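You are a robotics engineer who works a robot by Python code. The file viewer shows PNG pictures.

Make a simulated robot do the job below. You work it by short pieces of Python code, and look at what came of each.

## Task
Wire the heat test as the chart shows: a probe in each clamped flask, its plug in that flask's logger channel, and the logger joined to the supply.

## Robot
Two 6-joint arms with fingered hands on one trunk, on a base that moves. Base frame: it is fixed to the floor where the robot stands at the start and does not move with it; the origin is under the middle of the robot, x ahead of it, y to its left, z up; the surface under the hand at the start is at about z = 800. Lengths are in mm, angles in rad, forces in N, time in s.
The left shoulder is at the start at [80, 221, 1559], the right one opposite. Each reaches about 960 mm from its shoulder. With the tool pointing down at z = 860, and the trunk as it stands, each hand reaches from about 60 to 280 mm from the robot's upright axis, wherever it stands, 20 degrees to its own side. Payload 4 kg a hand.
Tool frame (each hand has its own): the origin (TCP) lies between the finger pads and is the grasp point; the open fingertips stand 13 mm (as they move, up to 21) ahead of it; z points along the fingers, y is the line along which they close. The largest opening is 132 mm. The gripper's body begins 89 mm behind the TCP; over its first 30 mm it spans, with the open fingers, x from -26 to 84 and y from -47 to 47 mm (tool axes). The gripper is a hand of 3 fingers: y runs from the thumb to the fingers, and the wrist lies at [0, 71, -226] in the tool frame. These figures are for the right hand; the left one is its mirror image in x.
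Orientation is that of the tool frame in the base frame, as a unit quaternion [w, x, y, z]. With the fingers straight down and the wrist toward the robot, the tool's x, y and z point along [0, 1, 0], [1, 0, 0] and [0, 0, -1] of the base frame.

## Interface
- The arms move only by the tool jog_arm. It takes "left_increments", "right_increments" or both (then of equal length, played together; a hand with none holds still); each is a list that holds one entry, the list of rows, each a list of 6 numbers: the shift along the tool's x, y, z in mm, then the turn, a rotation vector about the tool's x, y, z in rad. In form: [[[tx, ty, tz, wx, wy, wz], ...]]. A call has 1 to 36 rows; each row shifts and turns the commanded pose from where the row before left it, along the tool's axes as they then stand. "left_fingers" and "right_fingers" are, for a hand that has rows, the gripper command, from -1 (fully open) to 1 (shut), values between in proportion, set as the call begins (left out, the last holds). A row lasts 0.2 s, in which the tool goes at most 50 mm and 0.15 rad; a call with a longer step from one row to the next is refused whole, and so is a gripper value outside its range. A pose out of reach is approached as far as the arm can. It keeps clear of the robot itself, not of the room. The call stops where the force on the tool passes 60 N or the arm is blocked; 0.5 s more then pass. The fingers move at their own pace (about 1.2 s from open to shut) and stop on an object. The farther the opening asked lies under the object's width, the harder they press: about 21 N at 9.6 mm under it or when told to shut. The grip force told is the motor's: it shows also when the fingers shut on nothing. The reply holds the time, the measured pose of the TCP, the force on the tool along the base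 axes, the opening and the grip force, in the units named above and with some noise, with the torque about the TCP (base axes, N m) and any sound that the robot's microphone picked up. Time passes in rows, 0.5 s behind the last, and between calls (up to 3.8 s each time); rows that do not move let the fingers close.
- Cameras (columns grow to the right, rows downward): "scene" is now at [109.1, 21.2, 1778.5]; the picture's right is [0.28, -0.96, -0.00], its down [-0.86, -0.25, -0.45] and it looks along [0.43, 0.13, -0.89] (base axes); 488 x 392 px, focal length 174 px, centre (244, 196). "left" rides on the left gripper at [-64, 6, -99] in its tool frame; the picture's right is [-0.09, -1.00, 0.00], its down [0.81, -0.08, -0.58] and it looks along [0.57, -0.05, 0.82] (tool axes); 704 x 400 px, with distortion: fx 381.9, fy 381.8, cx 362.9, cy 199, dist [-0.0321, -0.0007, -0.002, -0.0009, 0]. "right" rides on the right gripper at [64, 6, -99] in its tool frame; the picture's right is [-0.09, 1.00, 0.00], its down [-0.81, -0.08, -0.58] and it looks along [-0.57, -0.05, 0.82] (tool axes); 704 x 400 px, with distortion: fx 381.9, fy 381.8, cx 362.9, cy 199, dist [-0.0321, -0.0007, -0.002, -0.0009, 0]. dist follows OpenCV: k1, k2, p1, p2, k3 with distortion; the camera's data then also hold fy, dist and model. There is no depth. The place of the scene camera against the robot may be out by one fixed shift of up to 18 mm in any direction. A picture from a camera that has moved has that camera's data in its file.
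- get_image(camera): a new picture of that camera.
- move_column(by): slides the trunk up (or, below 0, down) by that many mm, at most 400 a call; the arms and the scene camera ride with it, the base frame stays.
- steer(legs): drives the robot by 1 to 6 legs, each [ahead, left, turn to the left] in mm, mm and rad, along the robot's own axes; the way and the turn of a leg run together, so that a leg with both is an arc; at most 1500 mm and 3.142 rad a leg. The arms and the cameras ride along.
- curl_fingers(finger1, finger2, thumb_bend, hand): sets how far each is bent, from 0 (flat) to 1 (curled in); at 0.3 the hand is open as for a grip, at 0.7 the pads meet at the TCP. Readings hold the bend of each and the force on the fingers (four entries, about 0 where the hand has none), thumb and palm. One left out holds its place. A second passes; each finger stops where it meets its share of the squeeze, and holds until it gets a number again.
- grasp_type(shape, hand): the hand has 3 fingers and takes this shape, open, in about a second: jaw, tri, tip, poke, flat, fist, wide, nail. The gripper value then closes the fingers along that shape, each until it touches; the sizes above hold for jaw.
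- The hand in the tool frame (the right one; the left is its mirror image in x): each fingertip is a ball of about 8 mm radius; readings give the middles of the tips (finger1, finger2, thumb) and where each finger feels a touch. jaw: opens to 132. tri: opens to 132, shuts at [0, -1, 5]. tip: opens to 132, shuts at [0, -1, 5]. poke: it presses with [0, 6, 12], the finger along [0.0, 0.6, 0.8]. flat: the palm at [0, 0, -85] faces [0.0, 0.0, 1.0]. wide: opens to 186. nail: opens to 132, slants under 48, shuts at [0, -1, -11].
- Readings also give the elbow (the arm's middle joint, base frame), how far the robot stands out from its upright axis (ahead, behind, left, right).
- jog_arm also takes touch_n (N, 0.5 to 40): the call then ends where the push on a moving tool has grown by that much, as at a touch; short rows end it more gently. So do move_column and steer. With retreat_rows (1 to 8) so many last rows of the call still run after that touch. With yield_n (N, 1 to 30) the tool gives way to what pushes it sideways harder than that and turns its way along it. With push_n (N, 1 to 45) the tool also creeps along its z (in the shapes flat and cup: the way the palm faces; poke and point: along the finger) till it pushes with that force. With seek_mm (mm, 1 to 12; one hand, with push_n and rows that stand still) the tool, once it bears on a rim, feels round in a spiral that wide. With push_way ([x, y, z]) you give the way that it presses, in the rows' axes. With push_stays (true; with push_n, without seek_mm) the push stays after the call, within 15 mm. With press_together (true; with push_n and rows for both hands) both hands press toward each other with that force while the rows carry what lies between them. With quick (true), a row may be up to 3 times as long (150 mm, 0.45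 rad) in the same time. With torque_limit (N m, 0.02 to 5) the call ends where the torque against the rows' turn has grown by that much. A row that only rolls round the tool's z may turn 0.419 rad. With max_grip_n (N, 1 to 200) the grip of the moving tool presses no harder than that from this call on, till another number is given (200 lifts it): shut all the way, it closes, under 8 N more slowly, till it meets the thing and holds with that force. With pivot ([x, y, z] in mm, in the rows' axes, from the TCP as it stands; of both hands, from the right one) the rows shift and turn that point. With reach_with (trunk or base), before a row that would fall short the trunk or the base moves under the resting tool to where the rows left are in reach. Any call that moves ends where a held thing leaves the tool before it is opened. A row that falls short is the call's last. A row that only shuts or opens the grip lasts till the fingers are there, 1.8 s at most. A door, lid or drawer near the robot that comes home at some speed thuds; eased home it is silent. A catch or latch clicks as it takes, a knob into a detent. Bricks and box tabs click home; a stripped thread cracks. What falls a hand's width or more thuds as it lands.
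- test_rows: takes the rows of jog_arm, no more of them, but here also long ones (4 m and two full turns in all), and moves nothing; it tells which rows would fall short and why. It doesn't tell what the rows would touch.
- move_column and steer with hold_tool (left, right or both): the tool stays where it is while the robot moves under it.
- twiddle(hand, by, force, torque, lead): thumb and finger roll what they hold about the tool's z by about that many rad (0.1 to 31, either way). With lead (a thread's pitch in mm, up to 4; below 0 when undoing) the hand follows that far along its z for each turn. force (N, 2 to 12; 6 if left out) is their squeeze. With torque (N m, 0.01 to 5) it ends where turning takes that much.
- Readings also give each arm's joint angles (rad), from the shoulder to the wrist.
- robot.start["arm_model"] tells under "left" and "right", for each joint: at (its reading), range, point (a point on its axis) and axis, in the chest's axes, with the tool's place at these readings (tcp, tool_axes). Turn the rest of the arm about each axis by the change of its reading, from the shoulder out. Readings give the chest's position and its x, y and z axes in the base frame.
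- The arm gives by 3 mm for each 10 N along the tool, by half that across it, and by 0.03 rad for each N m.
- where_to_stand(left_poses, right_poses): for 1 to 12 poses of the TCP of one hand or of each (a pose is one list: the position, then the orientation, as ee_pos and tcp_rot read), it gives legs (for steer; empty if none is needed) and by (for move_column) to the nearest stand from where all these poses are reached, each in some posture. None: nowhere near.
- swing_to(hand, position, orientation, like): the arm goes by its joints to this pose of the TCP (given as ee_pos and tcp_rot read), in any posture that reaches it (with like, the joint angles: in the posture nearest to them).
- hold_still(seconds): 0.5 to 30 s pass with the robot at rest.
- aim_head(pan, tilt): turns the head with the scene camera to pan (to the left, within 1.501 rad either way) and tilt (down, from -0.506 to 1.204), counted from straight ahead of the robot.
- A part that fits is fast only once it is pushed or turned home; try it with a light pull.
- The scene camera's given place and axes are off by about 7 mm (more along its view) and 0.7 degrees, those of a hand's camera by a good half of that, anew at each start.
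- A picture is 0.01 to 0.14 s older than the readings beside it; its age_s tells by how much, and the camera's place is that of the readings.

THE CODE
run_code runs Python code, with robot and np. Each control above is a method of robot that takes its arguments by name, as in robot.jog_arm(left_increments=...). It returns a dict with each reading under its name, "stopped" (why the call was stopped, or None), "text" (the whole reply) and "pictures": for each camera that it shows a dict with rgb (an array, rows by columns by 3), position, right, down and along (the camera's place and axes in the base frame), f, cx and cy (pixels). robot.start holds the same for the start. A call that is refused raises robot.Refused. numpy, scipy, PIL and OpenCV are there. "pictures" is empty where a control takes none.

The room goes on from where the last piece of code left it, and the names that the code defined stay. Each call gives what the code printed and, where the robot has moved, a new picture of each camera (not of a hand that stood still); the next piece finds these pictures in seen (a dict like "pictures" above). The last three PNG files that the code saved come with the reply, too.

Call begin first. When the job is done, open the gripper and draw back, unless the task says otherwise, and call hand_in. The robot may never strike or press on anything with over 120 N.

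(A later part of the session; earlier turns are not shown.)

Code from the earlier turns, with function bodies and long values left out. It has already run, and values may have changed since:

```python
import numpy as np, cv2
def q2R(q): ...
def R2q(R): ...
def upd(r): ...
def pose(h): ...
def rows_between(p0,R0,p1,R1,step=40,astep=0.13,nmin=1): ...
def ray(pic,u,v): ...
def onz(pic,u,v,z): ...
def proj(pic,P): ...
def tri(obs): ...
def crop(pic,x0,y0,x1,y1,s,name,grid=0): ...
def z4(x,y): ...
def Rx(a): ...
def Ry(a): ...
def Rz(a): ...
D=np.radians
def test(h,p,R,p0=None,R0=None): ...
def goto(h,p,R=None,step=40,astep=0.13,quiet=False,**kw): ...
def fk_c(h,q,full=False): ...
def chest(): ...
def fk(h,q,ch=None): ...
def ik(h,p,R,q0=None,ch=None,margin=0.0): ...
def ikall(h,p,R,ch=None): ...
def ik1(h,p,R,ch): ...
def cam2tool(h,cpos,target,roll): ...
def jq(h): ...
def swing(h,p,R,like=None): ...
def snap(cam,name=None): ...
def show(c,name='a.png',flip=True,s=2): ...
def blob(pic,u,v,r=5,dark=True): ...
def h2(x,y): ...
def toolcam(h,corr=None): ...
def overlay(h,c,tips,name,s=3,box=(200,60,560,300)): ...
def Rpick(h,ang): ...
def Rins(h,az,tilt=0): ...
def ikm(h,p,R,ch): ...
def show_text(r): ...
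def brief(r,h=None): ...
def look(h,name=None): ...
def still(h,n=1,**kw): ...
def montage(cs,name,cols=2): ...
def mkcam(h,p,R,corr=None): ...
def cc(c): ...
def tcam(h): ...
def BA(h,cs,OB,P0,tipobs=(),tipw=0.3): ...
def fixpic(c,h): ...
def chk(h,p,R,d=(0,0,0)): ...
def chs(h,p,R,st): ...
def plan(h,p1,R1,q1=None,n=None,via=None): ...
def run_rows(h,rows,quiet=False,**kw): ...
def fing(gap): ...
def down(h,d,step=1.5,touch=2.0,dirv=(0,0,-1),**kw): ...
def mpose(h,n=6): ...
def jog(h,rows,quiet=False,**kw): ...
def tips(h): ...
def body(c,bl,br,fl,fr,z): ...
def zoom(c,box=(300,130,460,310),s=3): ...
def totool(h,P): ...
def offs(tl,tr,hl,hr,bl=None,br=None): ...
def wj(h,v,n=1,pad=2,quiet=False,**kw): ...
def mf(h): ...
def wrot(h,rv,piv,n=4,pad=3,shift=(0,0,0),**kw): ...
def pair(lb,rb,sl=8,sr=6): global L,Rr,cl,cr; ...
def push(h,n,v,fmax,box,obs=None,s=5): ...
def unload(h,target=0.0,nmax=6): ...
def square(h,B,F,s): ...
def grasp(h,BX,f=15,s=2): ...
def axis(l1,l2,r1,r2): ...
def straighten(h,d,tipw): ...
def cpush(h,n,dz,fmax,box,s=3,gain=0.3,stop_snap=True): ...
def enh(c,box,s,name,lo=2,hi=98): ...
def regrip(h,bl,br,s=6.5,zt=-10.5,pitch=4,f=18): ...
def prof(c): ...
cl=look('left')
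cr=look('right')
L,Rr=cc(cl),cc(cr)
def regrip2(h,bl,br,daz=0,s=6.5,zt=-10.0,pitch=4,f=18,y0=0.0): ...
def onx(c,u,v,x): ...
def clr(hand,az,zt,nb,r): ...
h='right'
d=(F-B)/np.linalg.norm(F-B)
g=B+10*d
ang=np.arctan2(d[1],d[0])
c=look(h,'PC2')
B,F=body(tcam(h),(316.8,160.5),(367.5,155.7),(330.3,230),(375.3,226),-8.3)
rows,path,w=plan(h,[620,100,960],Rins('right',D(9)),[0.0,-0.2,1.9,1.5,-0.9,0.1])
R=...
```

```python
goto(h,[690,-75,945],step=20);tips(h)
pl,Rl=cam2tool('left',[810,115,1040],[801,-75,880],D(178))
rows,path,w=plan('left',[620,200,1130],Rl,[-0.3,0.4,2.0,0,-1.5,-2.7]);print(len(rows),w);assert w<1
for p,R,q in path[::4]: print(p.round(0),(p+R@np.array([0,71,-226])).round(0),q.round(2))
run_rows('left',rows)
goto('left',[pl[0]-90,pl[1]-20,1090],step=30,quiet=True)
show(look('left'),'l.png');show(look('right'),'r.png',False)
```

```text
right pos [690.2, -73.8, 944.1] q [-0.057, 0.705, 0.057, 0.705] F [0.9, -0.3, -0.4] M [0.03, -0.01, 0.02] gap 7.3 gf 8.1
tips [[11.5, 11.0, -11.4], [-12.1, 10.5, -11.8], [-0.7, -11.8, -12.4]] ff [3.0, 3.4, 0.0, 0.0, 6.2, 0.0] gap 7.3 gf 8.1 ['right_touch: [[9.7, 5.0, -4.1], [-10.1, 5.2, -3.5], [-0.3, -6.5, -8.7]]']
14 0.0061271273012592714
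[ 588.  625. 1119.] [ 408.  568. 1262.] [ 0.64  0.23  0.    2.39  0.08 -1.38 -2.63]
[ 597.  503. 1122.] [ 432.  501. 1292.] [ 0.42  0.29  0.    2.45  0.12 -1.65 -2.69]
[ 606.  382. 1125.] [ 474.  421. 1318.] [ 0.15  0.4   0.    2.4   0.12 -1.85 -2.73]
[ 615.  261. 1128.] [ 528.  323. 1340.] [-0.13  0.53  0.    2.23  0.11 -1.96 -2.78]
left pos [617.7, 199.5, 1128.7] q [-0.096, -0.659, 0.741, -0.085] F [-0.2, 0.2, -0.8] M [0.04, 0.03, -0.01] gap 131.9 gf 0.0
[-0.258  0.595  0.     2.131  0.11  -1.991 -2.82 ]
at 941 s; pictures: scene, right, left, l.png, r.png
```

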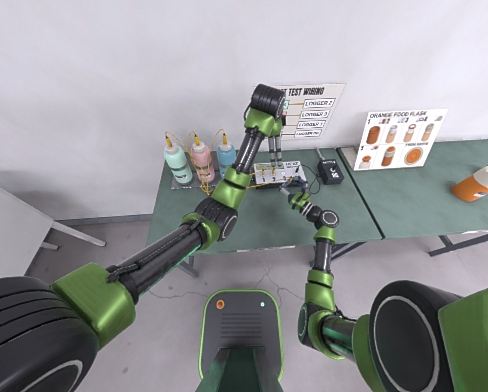

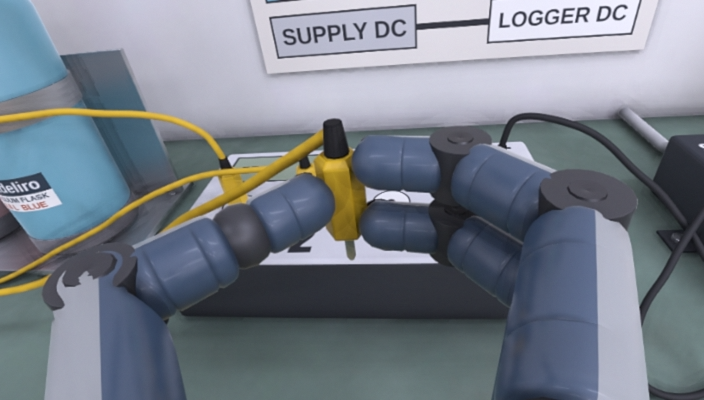

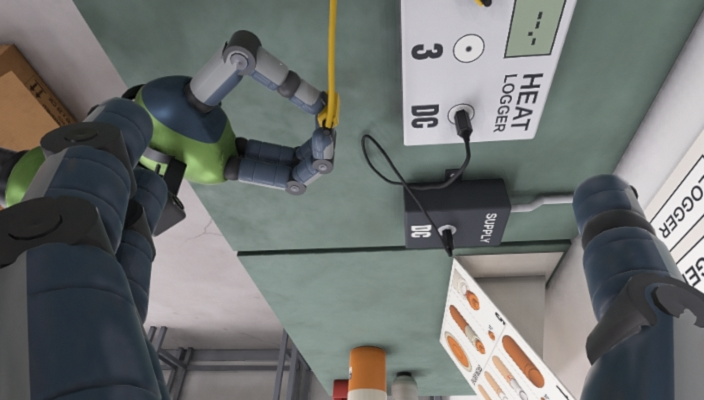

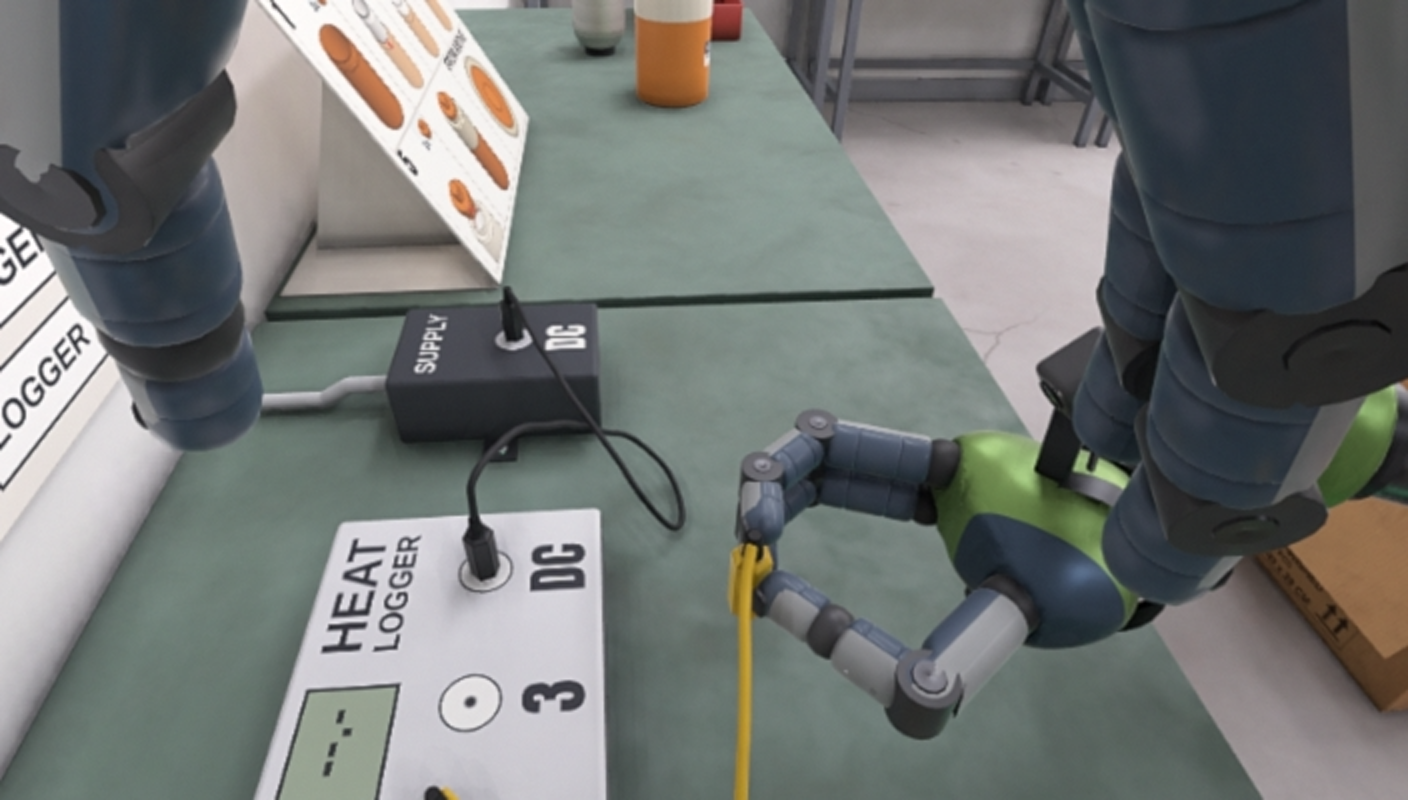

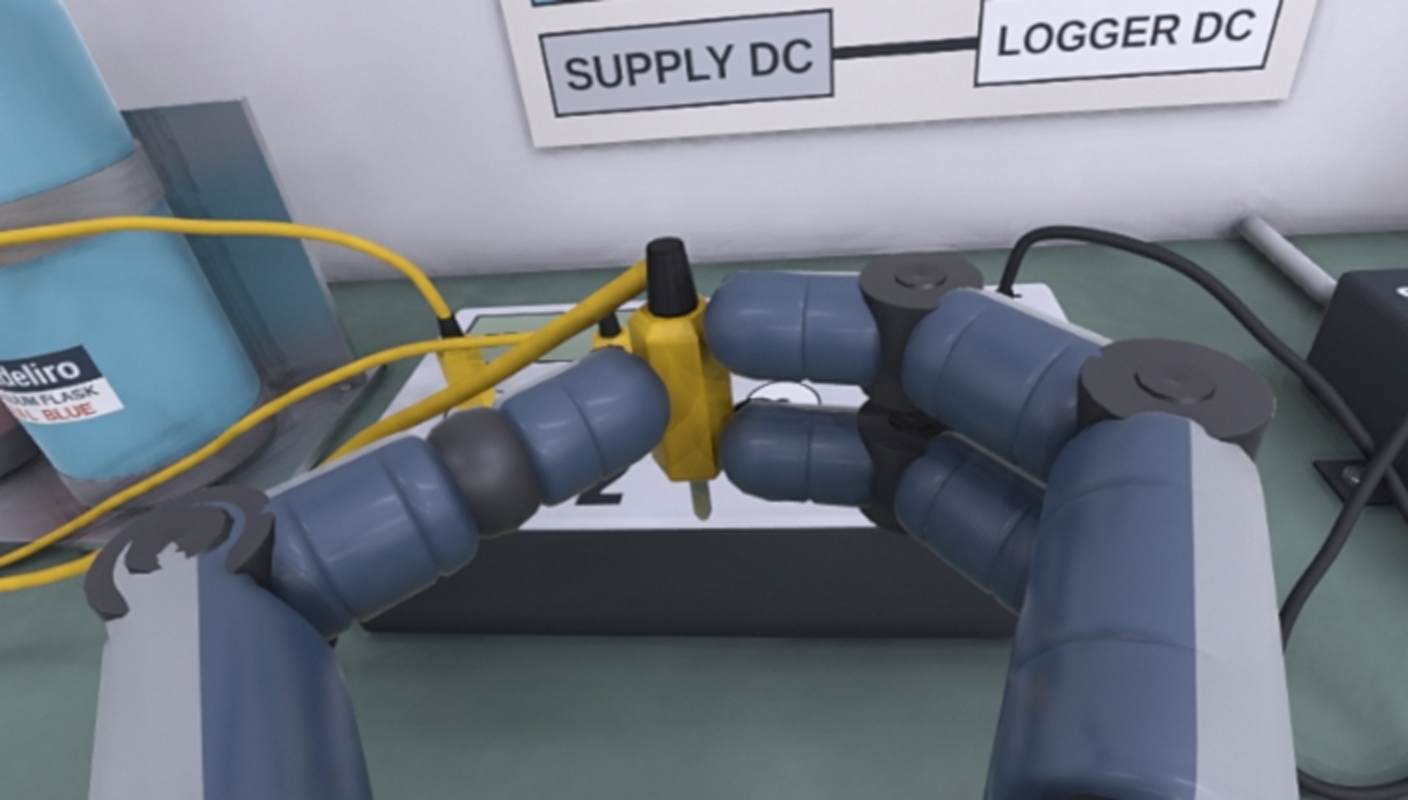

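```python
p,R=pose(h);tipT=np.array([-31,0,-2.5])
pt=np.array([801,-75,876])-R@tipT
goto(h,[720,-78,pt[2]],step=15,quiet=True)
goto(h,pt,step=12);tips(h);print(mf(h))
pl,Rl=cam2tool('left',[835,105,1040],[801,-75,880],D(172));q,e=ik('left',pl,Rl,jq('left'));print(pl,q,e)
if e>1:
    pl,Rl=cam2tool('left',[820,110,1040],[801,-75,880],D(175));q,e=ik('left',pl,Rl,jq('left'));print(pl,q,e)
goto('left',pl+[0,0,70],Rl,step=25,quiet=True);goto('left',pl,Rl,step=20);still('left',2)
pair((325,110,415,260),(290,100,400,320),6,4)
```

```text
right pos [802.6, -73.5, 906.5] q [-0.057, 0.704, 0.057, 0.705] F [-1.1, -0.5, -1.1] M [-0.01, -0.06, 0.0] gap 7.3 gf 8.5
tips [[11.5, 11.0, -11.4], [-12.1, 10.5, -11.8], [-0.7, -11.8, -12.4]] ff [3.0, 4.2, 0.0, 0.0, 6.9, 0.0] gap 7.3 gf 8.5 ['right_touch: [[10.5, 5.2, -4.4], [-8.8, 5.4, -3.5], [0.2, -7.7, -8.5]]']
[ 0.34 -0.16 -0.38]
[820.338  19.888 959.424] [-0.427  1.074  0.     0.578  0.047 -0.999 -2.811] 0.005973388809641744
left pos [818.4, 19.5, 958.2] q [-0.119, -0.638, 0.759, -0.047] F [0.0, -0.2, 0.5] M [0.01, -0.01, 0.0] gap 131.9 gf 0.2
at 949 s; pictures: scene, right, left, l.png, r.png
```

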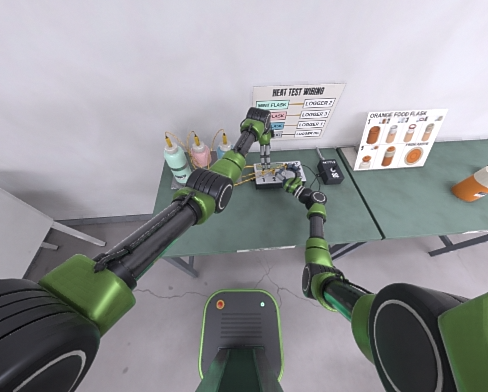

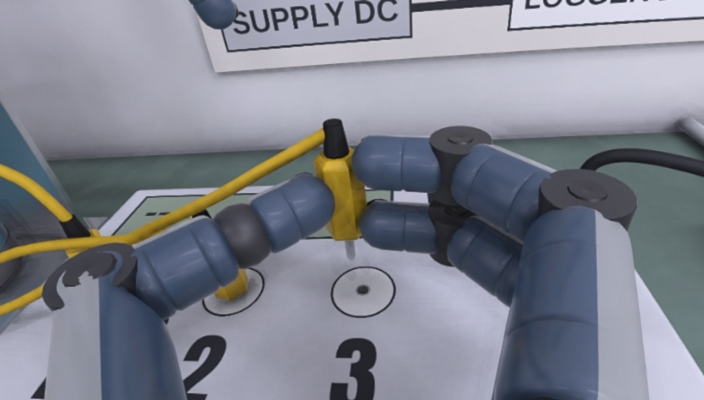

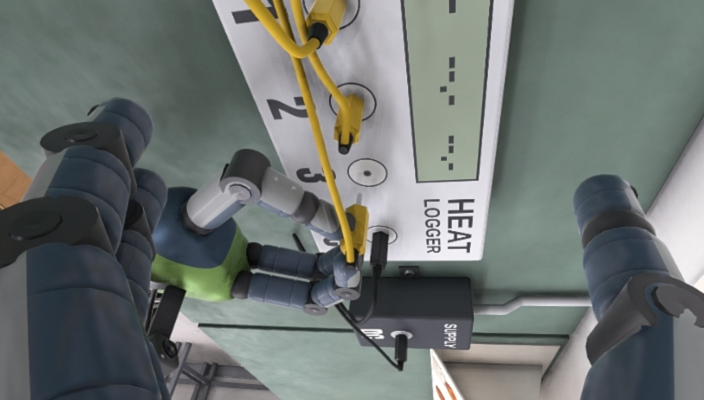

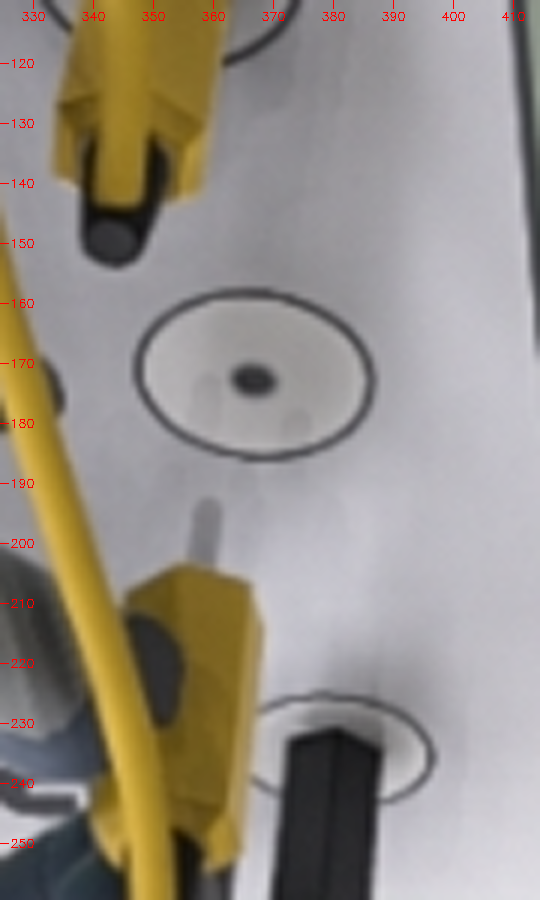

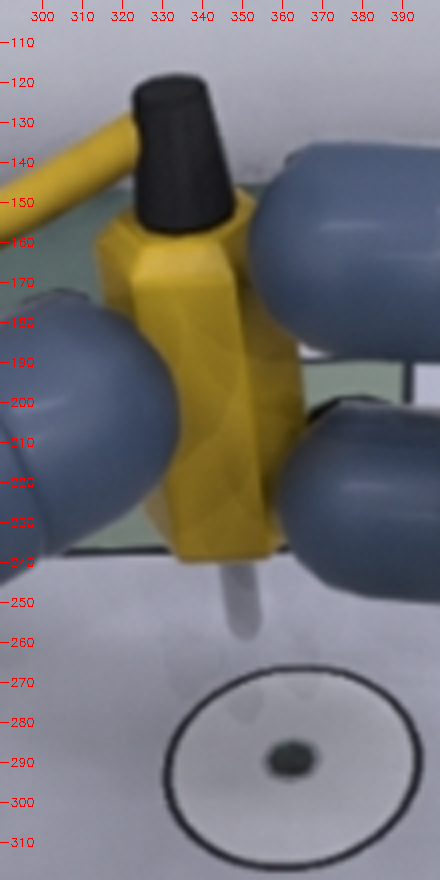

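```python
crop(cl,325,180,385,285,9,'l.png',10)
o=offs((359.3,192.4),(351,259.3),blob(cl,366.7,173,5),blob(cr,362.3,289.3,8))
print(proj(L,tri([(L,359.3,192.4),(Rr,351,259.3)])[0]+[0,0,53]))
```

```text
tip [797.6 -72.6 875.5] [1.3, 1.3] hole [800.3 -74.5 856.2] [1.3, 1.3] hole-tip [  2.7  -1.9 -19.3]
[347.069 262.993]
at 949 s; pictures: l.png
```

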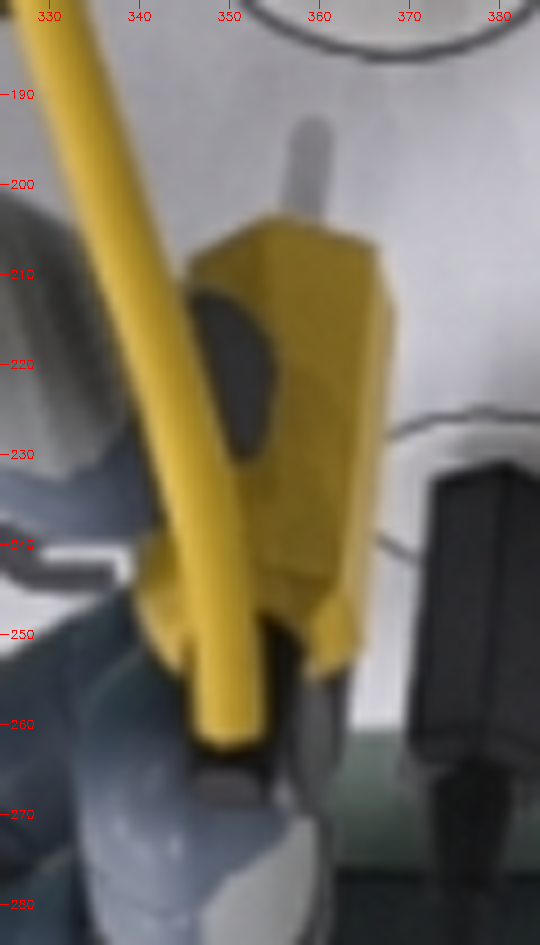

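```python
t,_=tri([(L,359.3,192.4),(Rr,351,259.3)]);b,e=tri([(L,349.8,267),(Rr,331.7,121.5)]);d=(t-b)/np.linalg.norm(t-b);print(b,e,d,np.linalg.norm(t-b))
p,R=pose(h);tipT=R.T@(t-p);print(tipT)
wrot(h,np.cross(d,[0,0,-1.]),tipT,n=4,pad=3,shift=o+[0,0,4]);tips(h);print(mf(h))
pair((340,150,395,205),(320,225,385,285),10,10)
```

```text
[798.5 -72.9 929.2] [1.5, 1.5] [-0.017  0.006 -1.   ] 53.708379234529176
[-31.415  -1.898  -4.463]
tips [[11.5, 11.0, -11.4], [-12.1, 10.5, -11.8], [0.5, -12.3, -12.0]] ff [3.1, 4.0, 0.0, 0.0, 7.0, 0.0] gap 7.3 gf 7.7 ['right_touch: [[11.1, 5.5, -4.0], [-9.4, 5.5, -3.9], [-0.5, -7.6, -8.6]]']
[-0.24  0.14 -0.17]
at 951 s; pictures: scene, right, l.png, r.png
```

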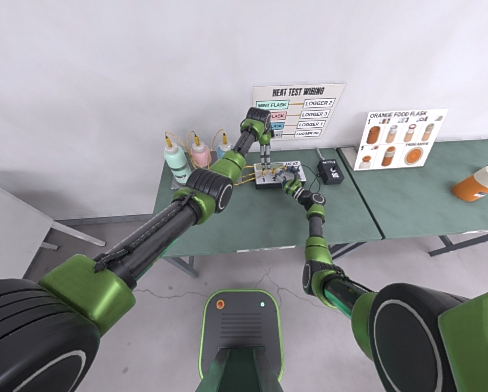

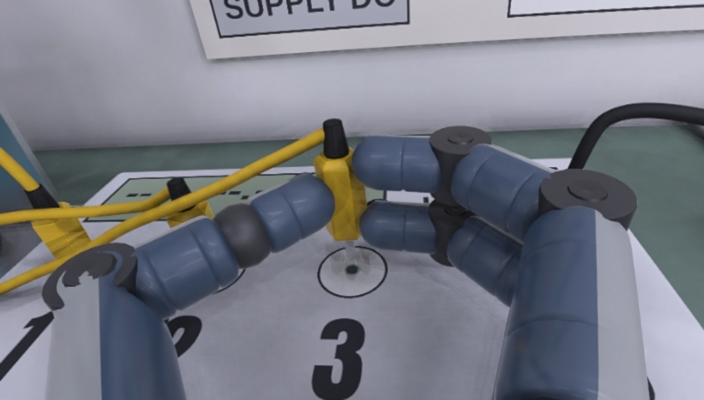

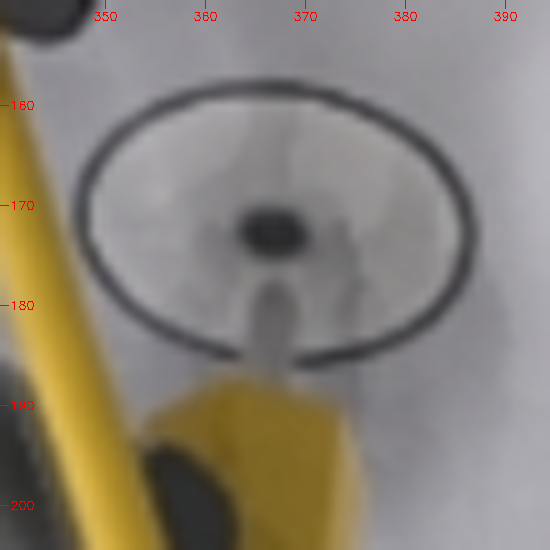

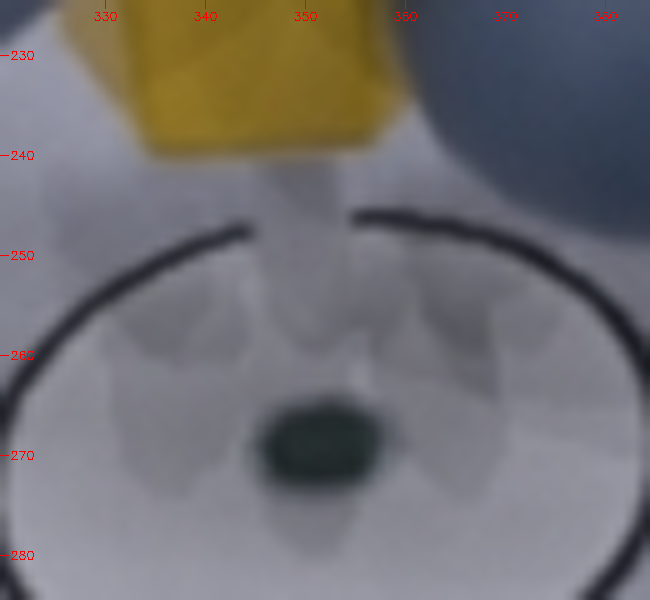

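```python
o=offs((366.9,177.6),(351,259.5),(366.7,172.8),(351.6,269))
wj(h,[o[0],o[1],0],1,pad=1,quiet=True);z0=pose(h)[0][2]
r=down(h,12,step=0.7,touch=2.5);still(h,3);tips(h);print(z0-pose(h)[0][2],mf(h))
pair((335,150,405,255),(290,100,400,300),8,4)
```

```text
tip [801.3 -73.5 861.9] [1.0, 1.0] hole [800.7 -73.4 857.7] [0.9, 0.9] hole-tip [-0.6  0.1 -4.2]
right pos [804.4, -76.8, 883.8] q [-0.054, 0.7, 0.06, 0.709] F [-0.1, 0.1, 1.2] M [-0.02, 0.0, 0.01] gap 7.3 gf 8.3
STOPPED stopped in row 15 (right hand): the force on the tool changed by as much as was asked; the commanded pose now lies on the row's line, as far along as the tool got
stopped in row 15 (right hand): the force on the tool changed by as much as was asked; the commanded pose now lies on the row's line, as far along as the tool got
tips [[11.5, 11.0, -11.4], [-12.1, 10.5, -11.8], [0.5, -12.3, -12.0]] ff [3.1, 4.6, 0.0, 0.0, 7.0, 0.1] gap 7.3 gf 7.6 ['right_touch: [[11.4, 4.8, -3.9], [-11.7, 5.0, -2.9], [0.0, -7.5, -8.8]]']
8.100000000000023 [-0.32 -0.17  1.26]
at 955 s; pictures: scene, right, l.png, r.png
```

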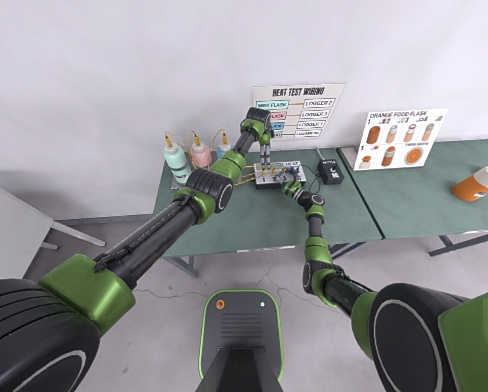

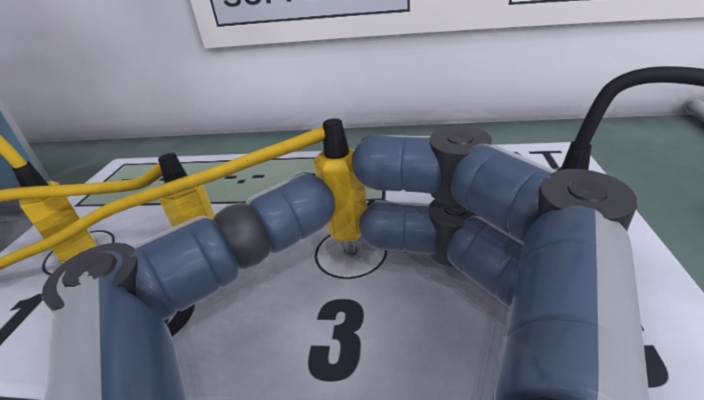

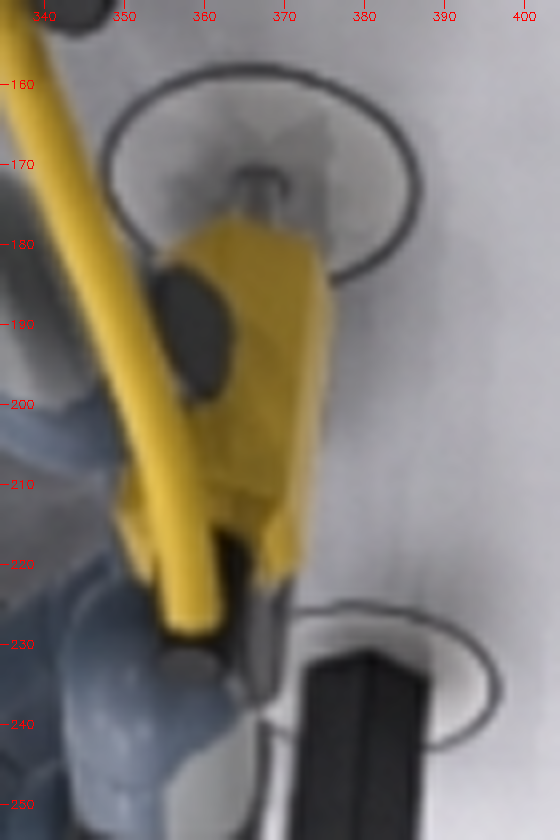

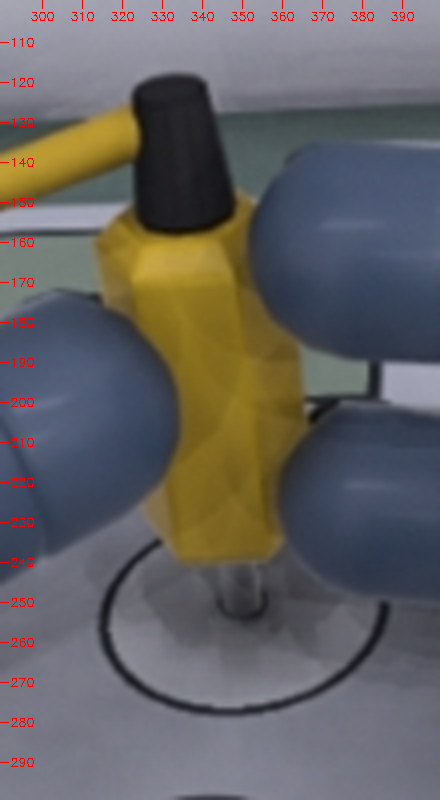

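```python
jog(h,[[0]*6]*3,right_fingers=1,max_grip_n=13);tips(h)
cpush(h,6,1.2,5.5,(335,150,405,245),s=4)
crop(look(h),290,100,400,300,4,'r.png',10)
```

```text
right pos [804.6, -76.5, 883.7] q [-0.054, 0.7, 0.06, 0.71] F [1.1, 0.4, 0.3] M [0.0, 0.0, 0.0] gap 6.4 gf 13.2
tips [[11.5, 11.0, -11.4], [-12.1, 10.5, -11.8], [0.2, -10.7, -13.1]] ff [4.9, 6.5, 0.1, 0.0, 10.8, 0.1] gap 6.4 gf 13.2 ['right_touch: [[12.1, 5.8, -3.1], [-10.4, 4.8, -4.5], [-0.1, -5.6, -10.3]]']
[804.6, -77.2, 883.4] [0.23 1.03 2.94] [-0.01, -0.02, -0.01] [5.3, 6.1, 0.0, 0.0, 11.9, 0.0] None
[805.6, -76.1, 882.0] [-0.29  0.29  3.5 ] [-0.02, -0.01, 0.0] [5.0, 6.7, 0.0, 0.0, 11.7, 0.1] None
[805.1, -76.7, 880.3] [-0.03  0.62  2.42] [0.01, 0.02, -0.02] [5.1, 6.9, 0.0, 0.0, 11.6, 0.0] None
[804.8, -74.9, 879.6] [-0.11 -0.42  2.95] [-0.04, 0.06, 0.01] [5.7, 6.3, 0.0, 0.1, 11.8, 0.1] None
[804.8, -75.0, 879.1] [-0.73  0.07  4.25] [0.01, 0.03, -0.02] [5.6, 6.3, 0.0, 0.0, 11.9, 0.0] None
[803.9, -77.0, 879.0] [-1.14 -0.07  4.87] [0.0, 0.07, 0.0] [5.6, 6.3, 0.1, 0.1, 12.1, 0.0] None
tips [[11.5, 11.0, -11.4], [-12.5, 10.7, -11.8], [-0.2, -11.9, -11.2]] ff [5.6, 6.3, 0.1, 0.1, 12.1, 0.0] gap 5.8 gf 13.1 ['right_touch: [[12.1, 5.0, -3.9], [-8.7, 5.5, -3.1], [0.2, -7.0, -9.6]]']
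at 963 s; pictures: scene, right, a.png, r.png
```

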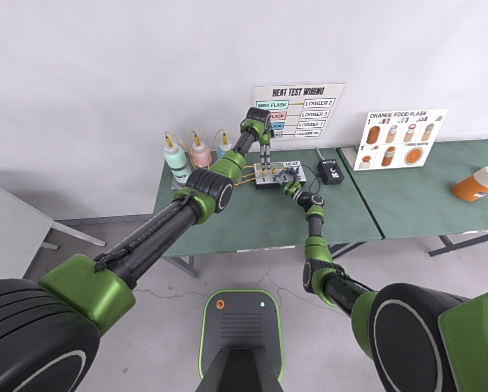

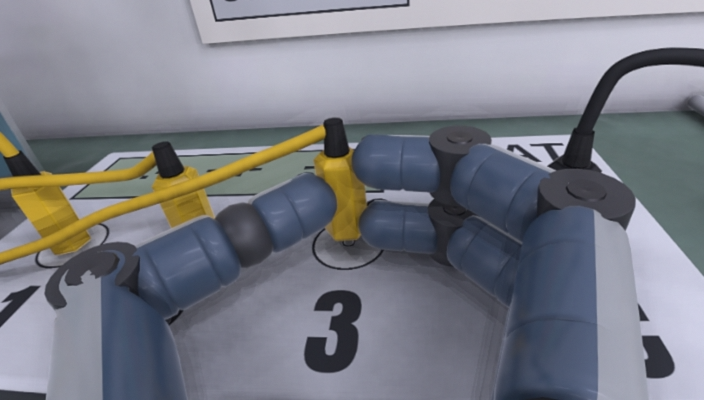

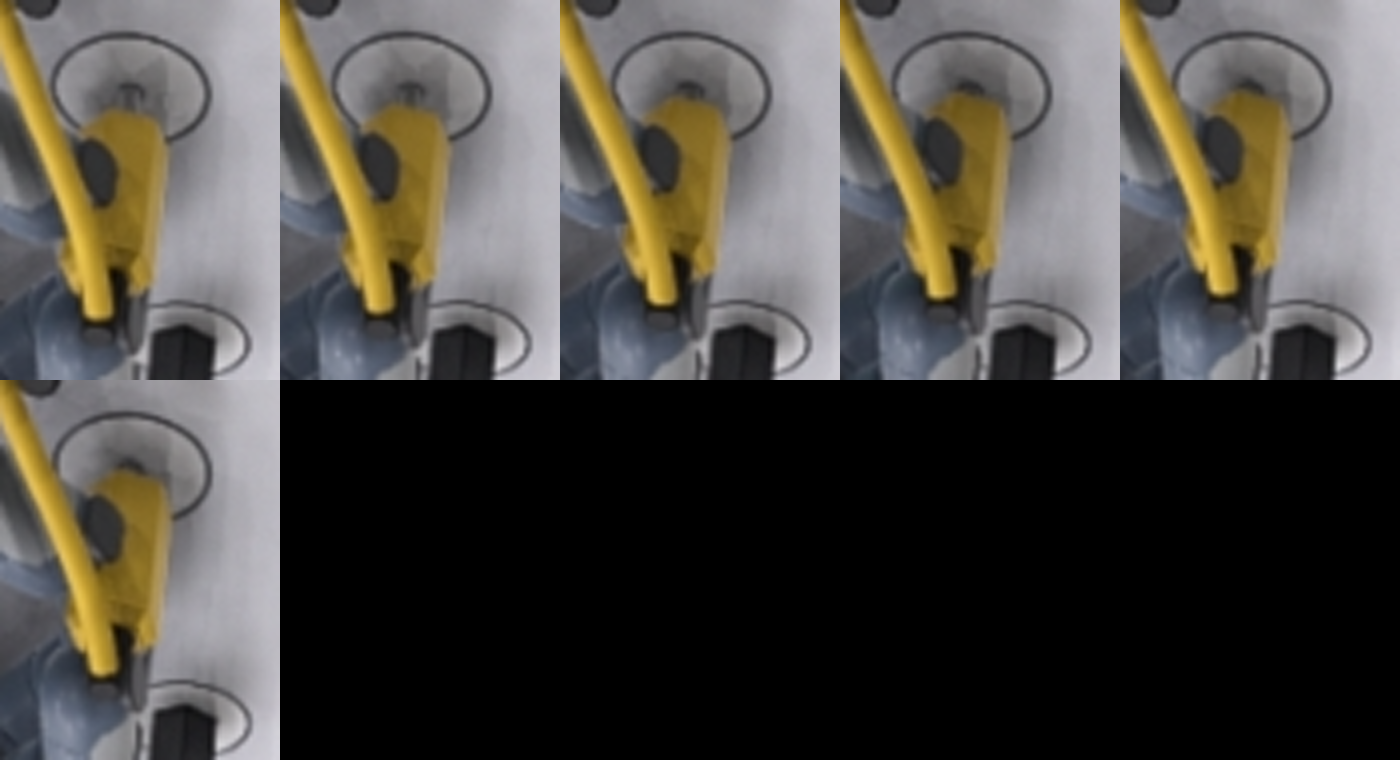

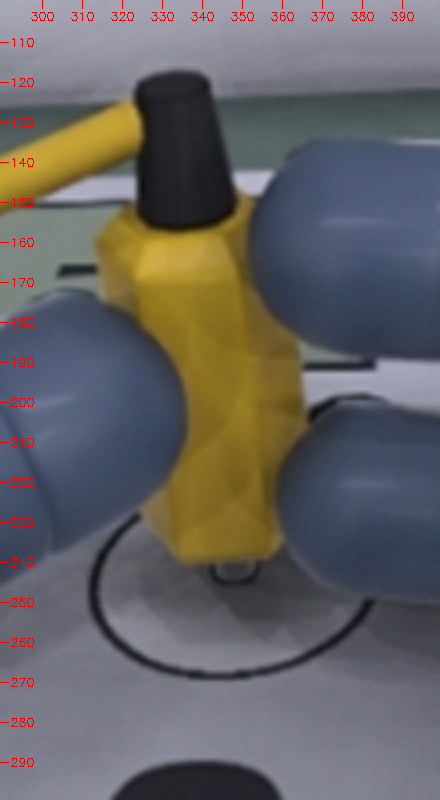

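```python
unload(h,0.5)
jog(h,[[0]*6]*4,right_fingers=fing(18),max_grip_n=200);tips(h);print(mf(h))
pair((335,150,405,255),(280,100,420,300),8,4)
```

```text
[803.8, -76.9, 879.0] [-0.34 -0.25  1.94]
[803.7, -76.8, 879.1] [-0.28 -0.43 -0.84]
[804.7, -75.6, 879.1] [ 0.88 -0.34 -0.46]
right pos [804.3, -75.5, 878.9] q [-0.054, 0.7, 0.06, 0.71] F [0.1, 1.5, 0.6] M [0.01, 0.01, 0.01] gap 17.8 gf 0.1
tips [[11.7, 17.0, -10.9], [-12.2, 16.9, -9.8], [0.1, -17.6, -12.3]] ff [0.1, 0.1, 0.0, 0.1, 0.1, 0.1] gap 17.8 gf 0.1 []
[ 0.29 -0.02  0.21]
at 968 s; pictures: scene, right, l.png, r.png
```

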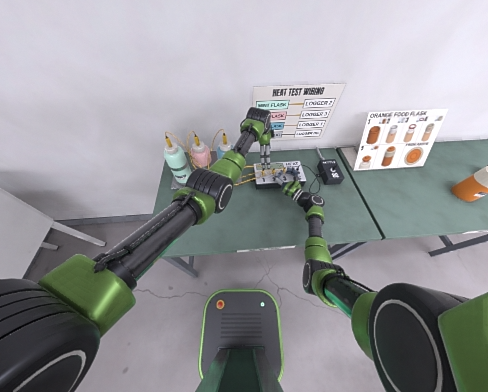

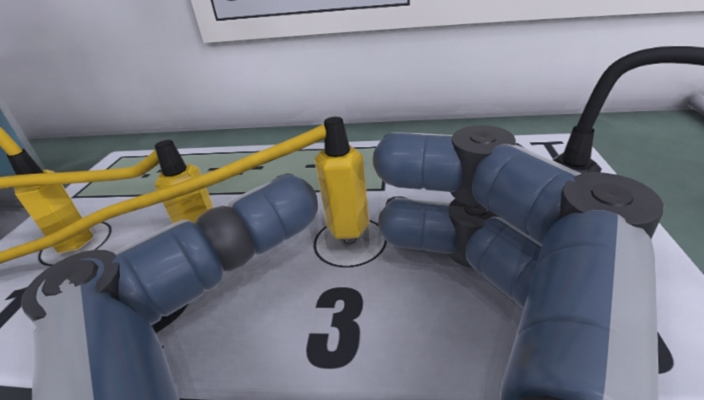

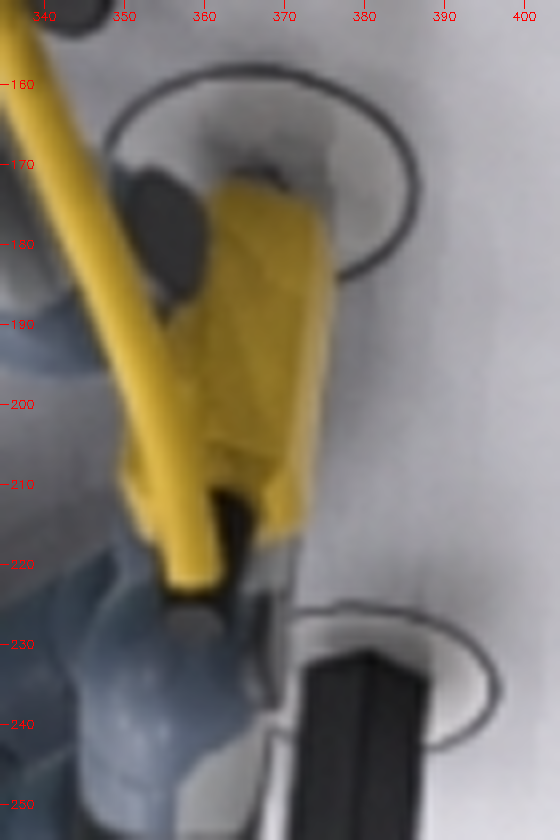

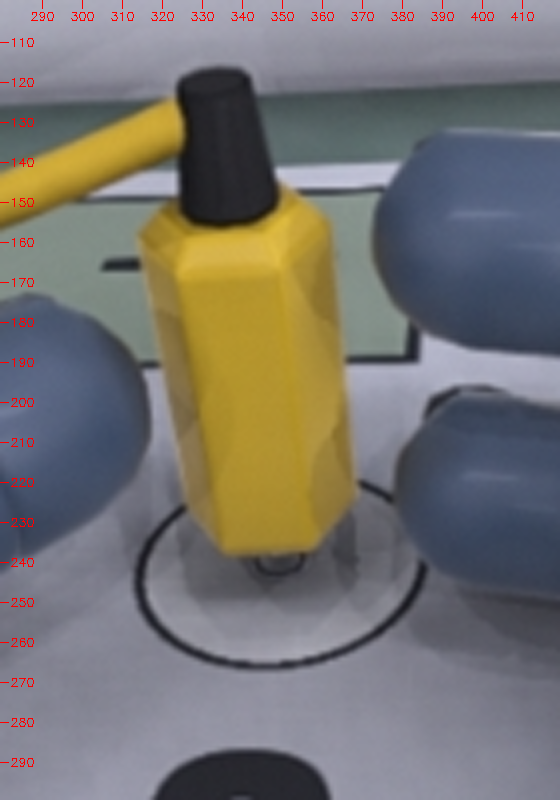

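```python
regrip2(h,(358.8,226.7),(332.8,120),daz=0,s=6.2,zt=-10.5,pitch=5,y0=-0.3)
pair((335,150,405,255),(280,100,420,300),8,4)
```

```text
boot top [800.3 -74.7 901.2] [1.0, 1.0] back edge in tool [10.329 -2.343 -4.106]
shift [5.921 3.074 4.194]
[-0.12 -0.22 -0.17] [ 0.237  0.237  0.     1.201  1.573 -1.096 -0.086]
at 970 s; pictures: scene, right, l.png, r.png
```

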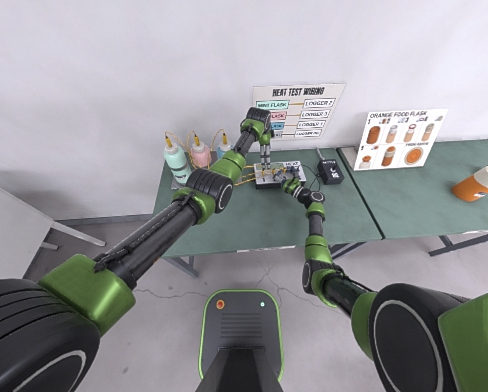

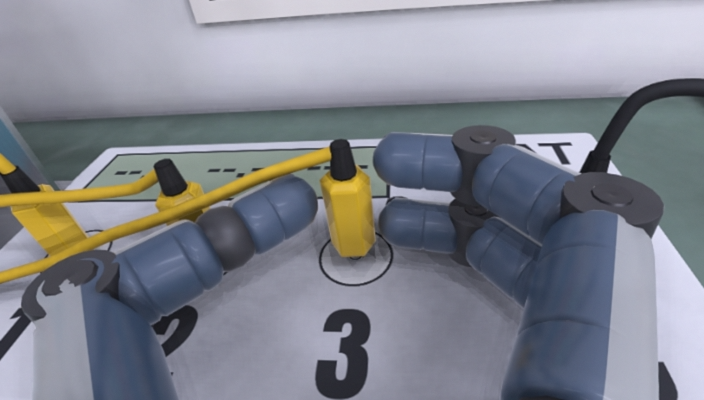

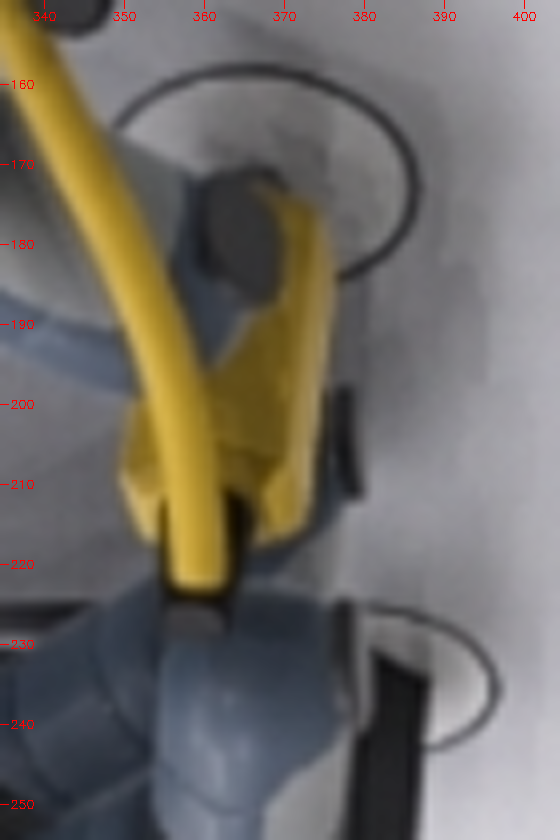

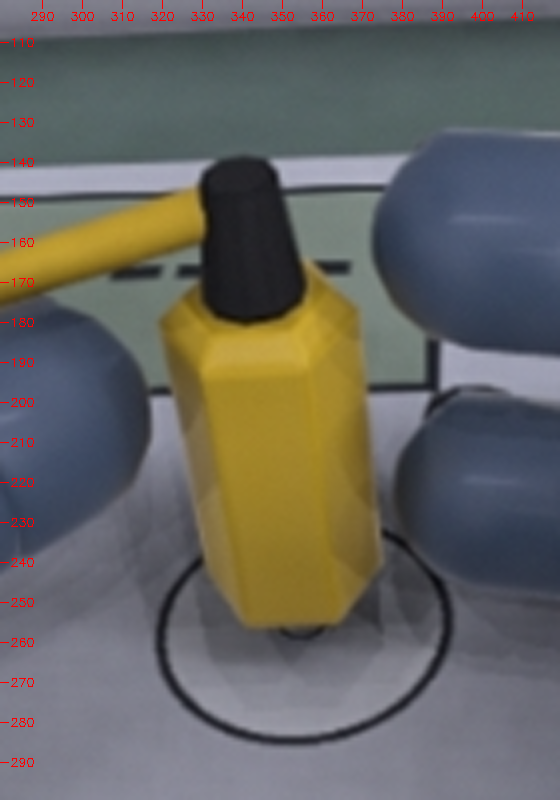

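```python
for z in (-11,-9,-7): body(tcam(h),(319.5,180),(369,177.5),(331,243),(375,239),z)
jog(h,[[0]*6]*5,max_grip_n=18,right_fingers=1);tips(h);print(mf(h))
ims=[zoom(look(h),(295,125,405,295),2)]
for i in range(13):
    f=mf(h);lat=np.clip(np.where(np.abs(f[:2])>0.8,f[:2]*0.3,0),-1,1)
    r=wj(h,[lat[0],lat[1],-1.3],2,pad=3,quiet=True);print(r[h+'_ee_pos'],mf(h),r[h+'_finger forces'],r[h+'_finger_gap'],r['stopped']);show_text(r)
    ims.append(zoom(look(h),(295,125,405,295),2))
    if np.linalg.norm(mf(h))>14.5 or r['stopped'] or 'snap' in r['text'] or r[h+'_finger_gap']<5.5: break
tips(h);montage(ims,'a.png',min(7,len(ims)))
```

```text
back [  6.868  -0.603 -11.   ] front [-17.161  -0.625 -11.   ] len 24.0 w 14.3 14.4 ang -179.9
back [ 5.616 -0.82  -9.   ] front [-18.929  -0.842  -9.   ] len 24.5 w 14.6 14.7 ang -179.9
back [ 4.363 -1.038 -7.   ] front [-20.697  -1.06   -7.   ] len 25.1 w 14.9 15.0 ang -179.9
right pos [809.9, -72.5, 882.0] q [-0.052, 0.729, 0.063, 0.68] F [0.6, -1.3, 1.2] M [-0.02, 0.04, -0.01] gap 9.5 gf 18.0
tips [[12.5, 11.9, -11.3], [-12.5, 13.3, -10.7], [-0.4, -13.3, -13.4]] ff [7.5, 7.9, 0.0, 0.0, 13.5, 0.0] gap 9.5 gf 18.0 ['right_touch: [[8.3, 8.1, -11.6], [-11.6, 7.5, -10.2], [-0.2, -7.2, -10.4]]']
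[-0.19 -0.4   0.35]
[809.9, -72.6, 881.8] [-0.26 -0.95  3.06] [8.0, 7.8, 0.0, 0.0, 13.7, 0.1] 9.6 None
[810.0, -72.6, 881.7] [-0.31 -0.6   4.6 ] [8.6, 7.8, 0.0, 0.0, 14.0, 0.0] 9.6 None
[810.2, -72.7, 881.3] [-0.67 -0.51  5.62] [8.8, 7.8, 0.0, 0.1, 14.2, 0.0] 9.6 None
[808.5, -73.9, 880.3] [-0.36 -1.15  7.26] [9.2, 7.5, 0.1, 0.1, 14.1, 0.0] 9.6 None
[809.7, -75.6, 880.0] [-0.87 -0.2   8.14] [9.2, 7.6, 0.0, 0.1, 14.5, 0.1] 9.5 None
[809.4, -75.6, 879.7] [-0.19 -0.51  9.2 ] [9.6, 7.5, 0.0, 0.0, 14.4, 0.0] 9.5 None
[808.7, -73.5, 879.3] [-0.12 -0.35 10.69] [10.2, 7.3, 0.1, 0.0, 14.5, 0.1] 9.6 None
[809.3, -74.8, 874.9] [-0.46 -0.59  7.56] [9.3, 7.3, 0.1, 0.0, 14.3, 0.1] 9.6 None
heard: snap
tips [[12.5, 11.9, -11.3], [-12.5, 13.3, -10.7], [-0.2, -11.5, -12.7]] ff [9.3, 7.3, 0.1, 0.0, 14.3, 0.1] gap 9.6 gf 17.7 ['right_touch: [[9.6, 7.3, -11.7], [-10.5, 7.2, -9.3], [0.3, -6.9, -11.1]]']
at 981 s; pictures: scene, right, a.png
```

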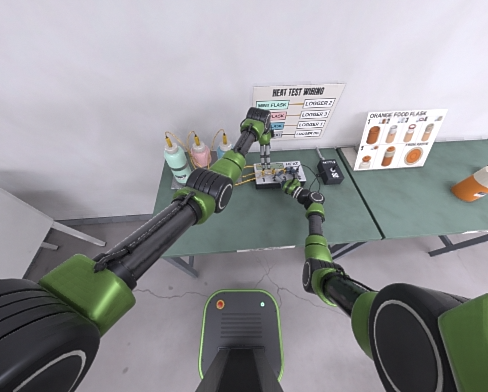

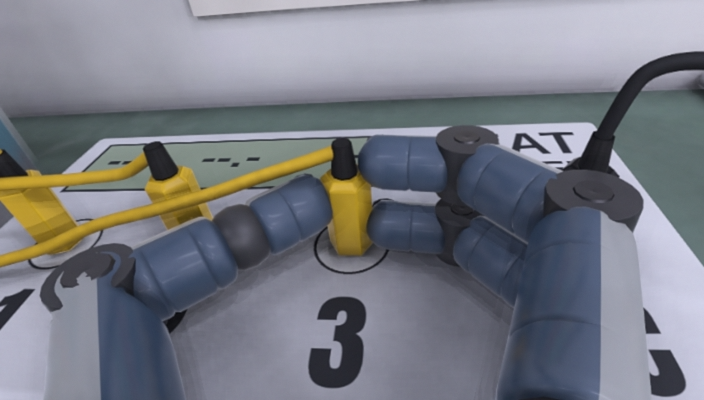

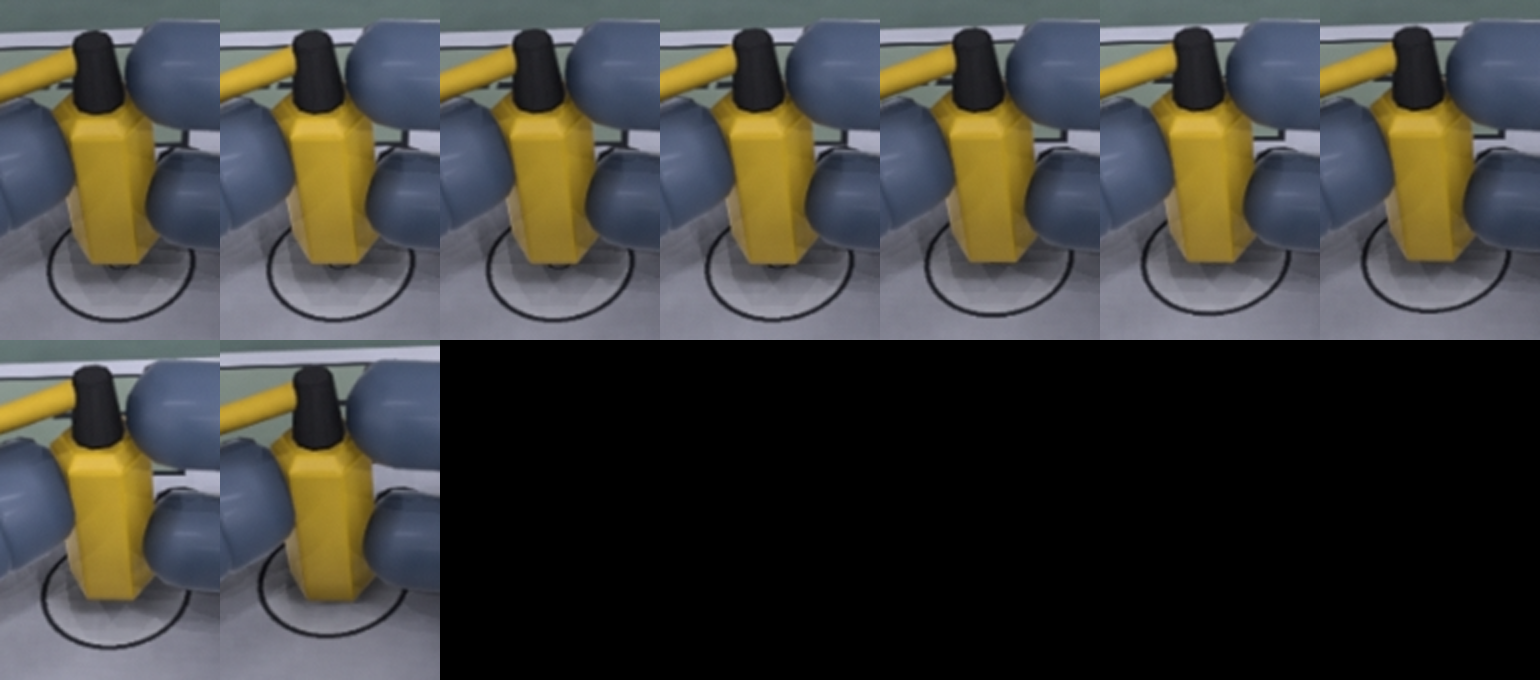

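```python
ims=[]
for i in range(4):
    r=wj(h,[0,0,-1.3],2,pad=3,quiet=True);print(r[h+'_ee_pos'],mf(h),r[h+'_finger forces'],r['stopped']);show_text(r)
    ims.append(zoom(look(h),(295,125,405,295),3))
    if mf(h)[2]>12: break
unload(h,2.5)
jog(h,[[0]*6]*4,right_fingers=fing(19),max_grip_n=200);tips(h)
ims.append(zoom(look(h),(295,125,405,295),3));montage(ims,'a.png',len(ims))
jog(h,[[0,0,-8,0,0,0]]*3+[[0,0,-15,0,0,0]]*3+[[0]*6]*2)
show(look('right'),'r.png',False);show(look('left'),'l.png')
```

```text
[809.2, -74.8, 874.5] [ 0.18 -0.76  9.41] [9.8, 7.1, 0.0, 0.0, 14.3, 0.0] None
[808.8, -73.7, 875.0] [ 0.49 -0.46 11.28] [10.3, 7.3, 0.0, 0.0, 14.4, 0.0] None
[808.9, -73.6, 874.8] [-0.53 -0.48 12.81] [10.6, 7.4, 0.1, 0.0, 14.8, 0.0] None
[808.6, -73.6, 875.4] [ 1.56 -0.72  4.48]
[808.4, -73.8, 875.5] [1.91 0.66 2.71]
right pos [808.4, -74.5, 875.0] q [-0.051, 0.728, 0.062, 0.68] F [0.1, 0.0, 1.5] M [-0.01, 0.03, 0.01] gap 17.8 gf 0.1
tips [[12.2, 17.3, -9.8], [-11.6, 17.3, -11.5], [0.7, -18.4, -11.7]] ff [0.0, 0.1, 0.1, 0.1, 0.1, 0.0] gap 17.8 gf 0.1 []
right pos [740.6, -85.3, 879.6] q [-0.051, 0.729, 0.063, 0.679] F [0.1, 0.9, -0.1] M [0.03, -0.02, -0.01] gap 17.8 gf 0.2
at 989 s; pictures: scene, right, a.png, r.png, l.png
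```

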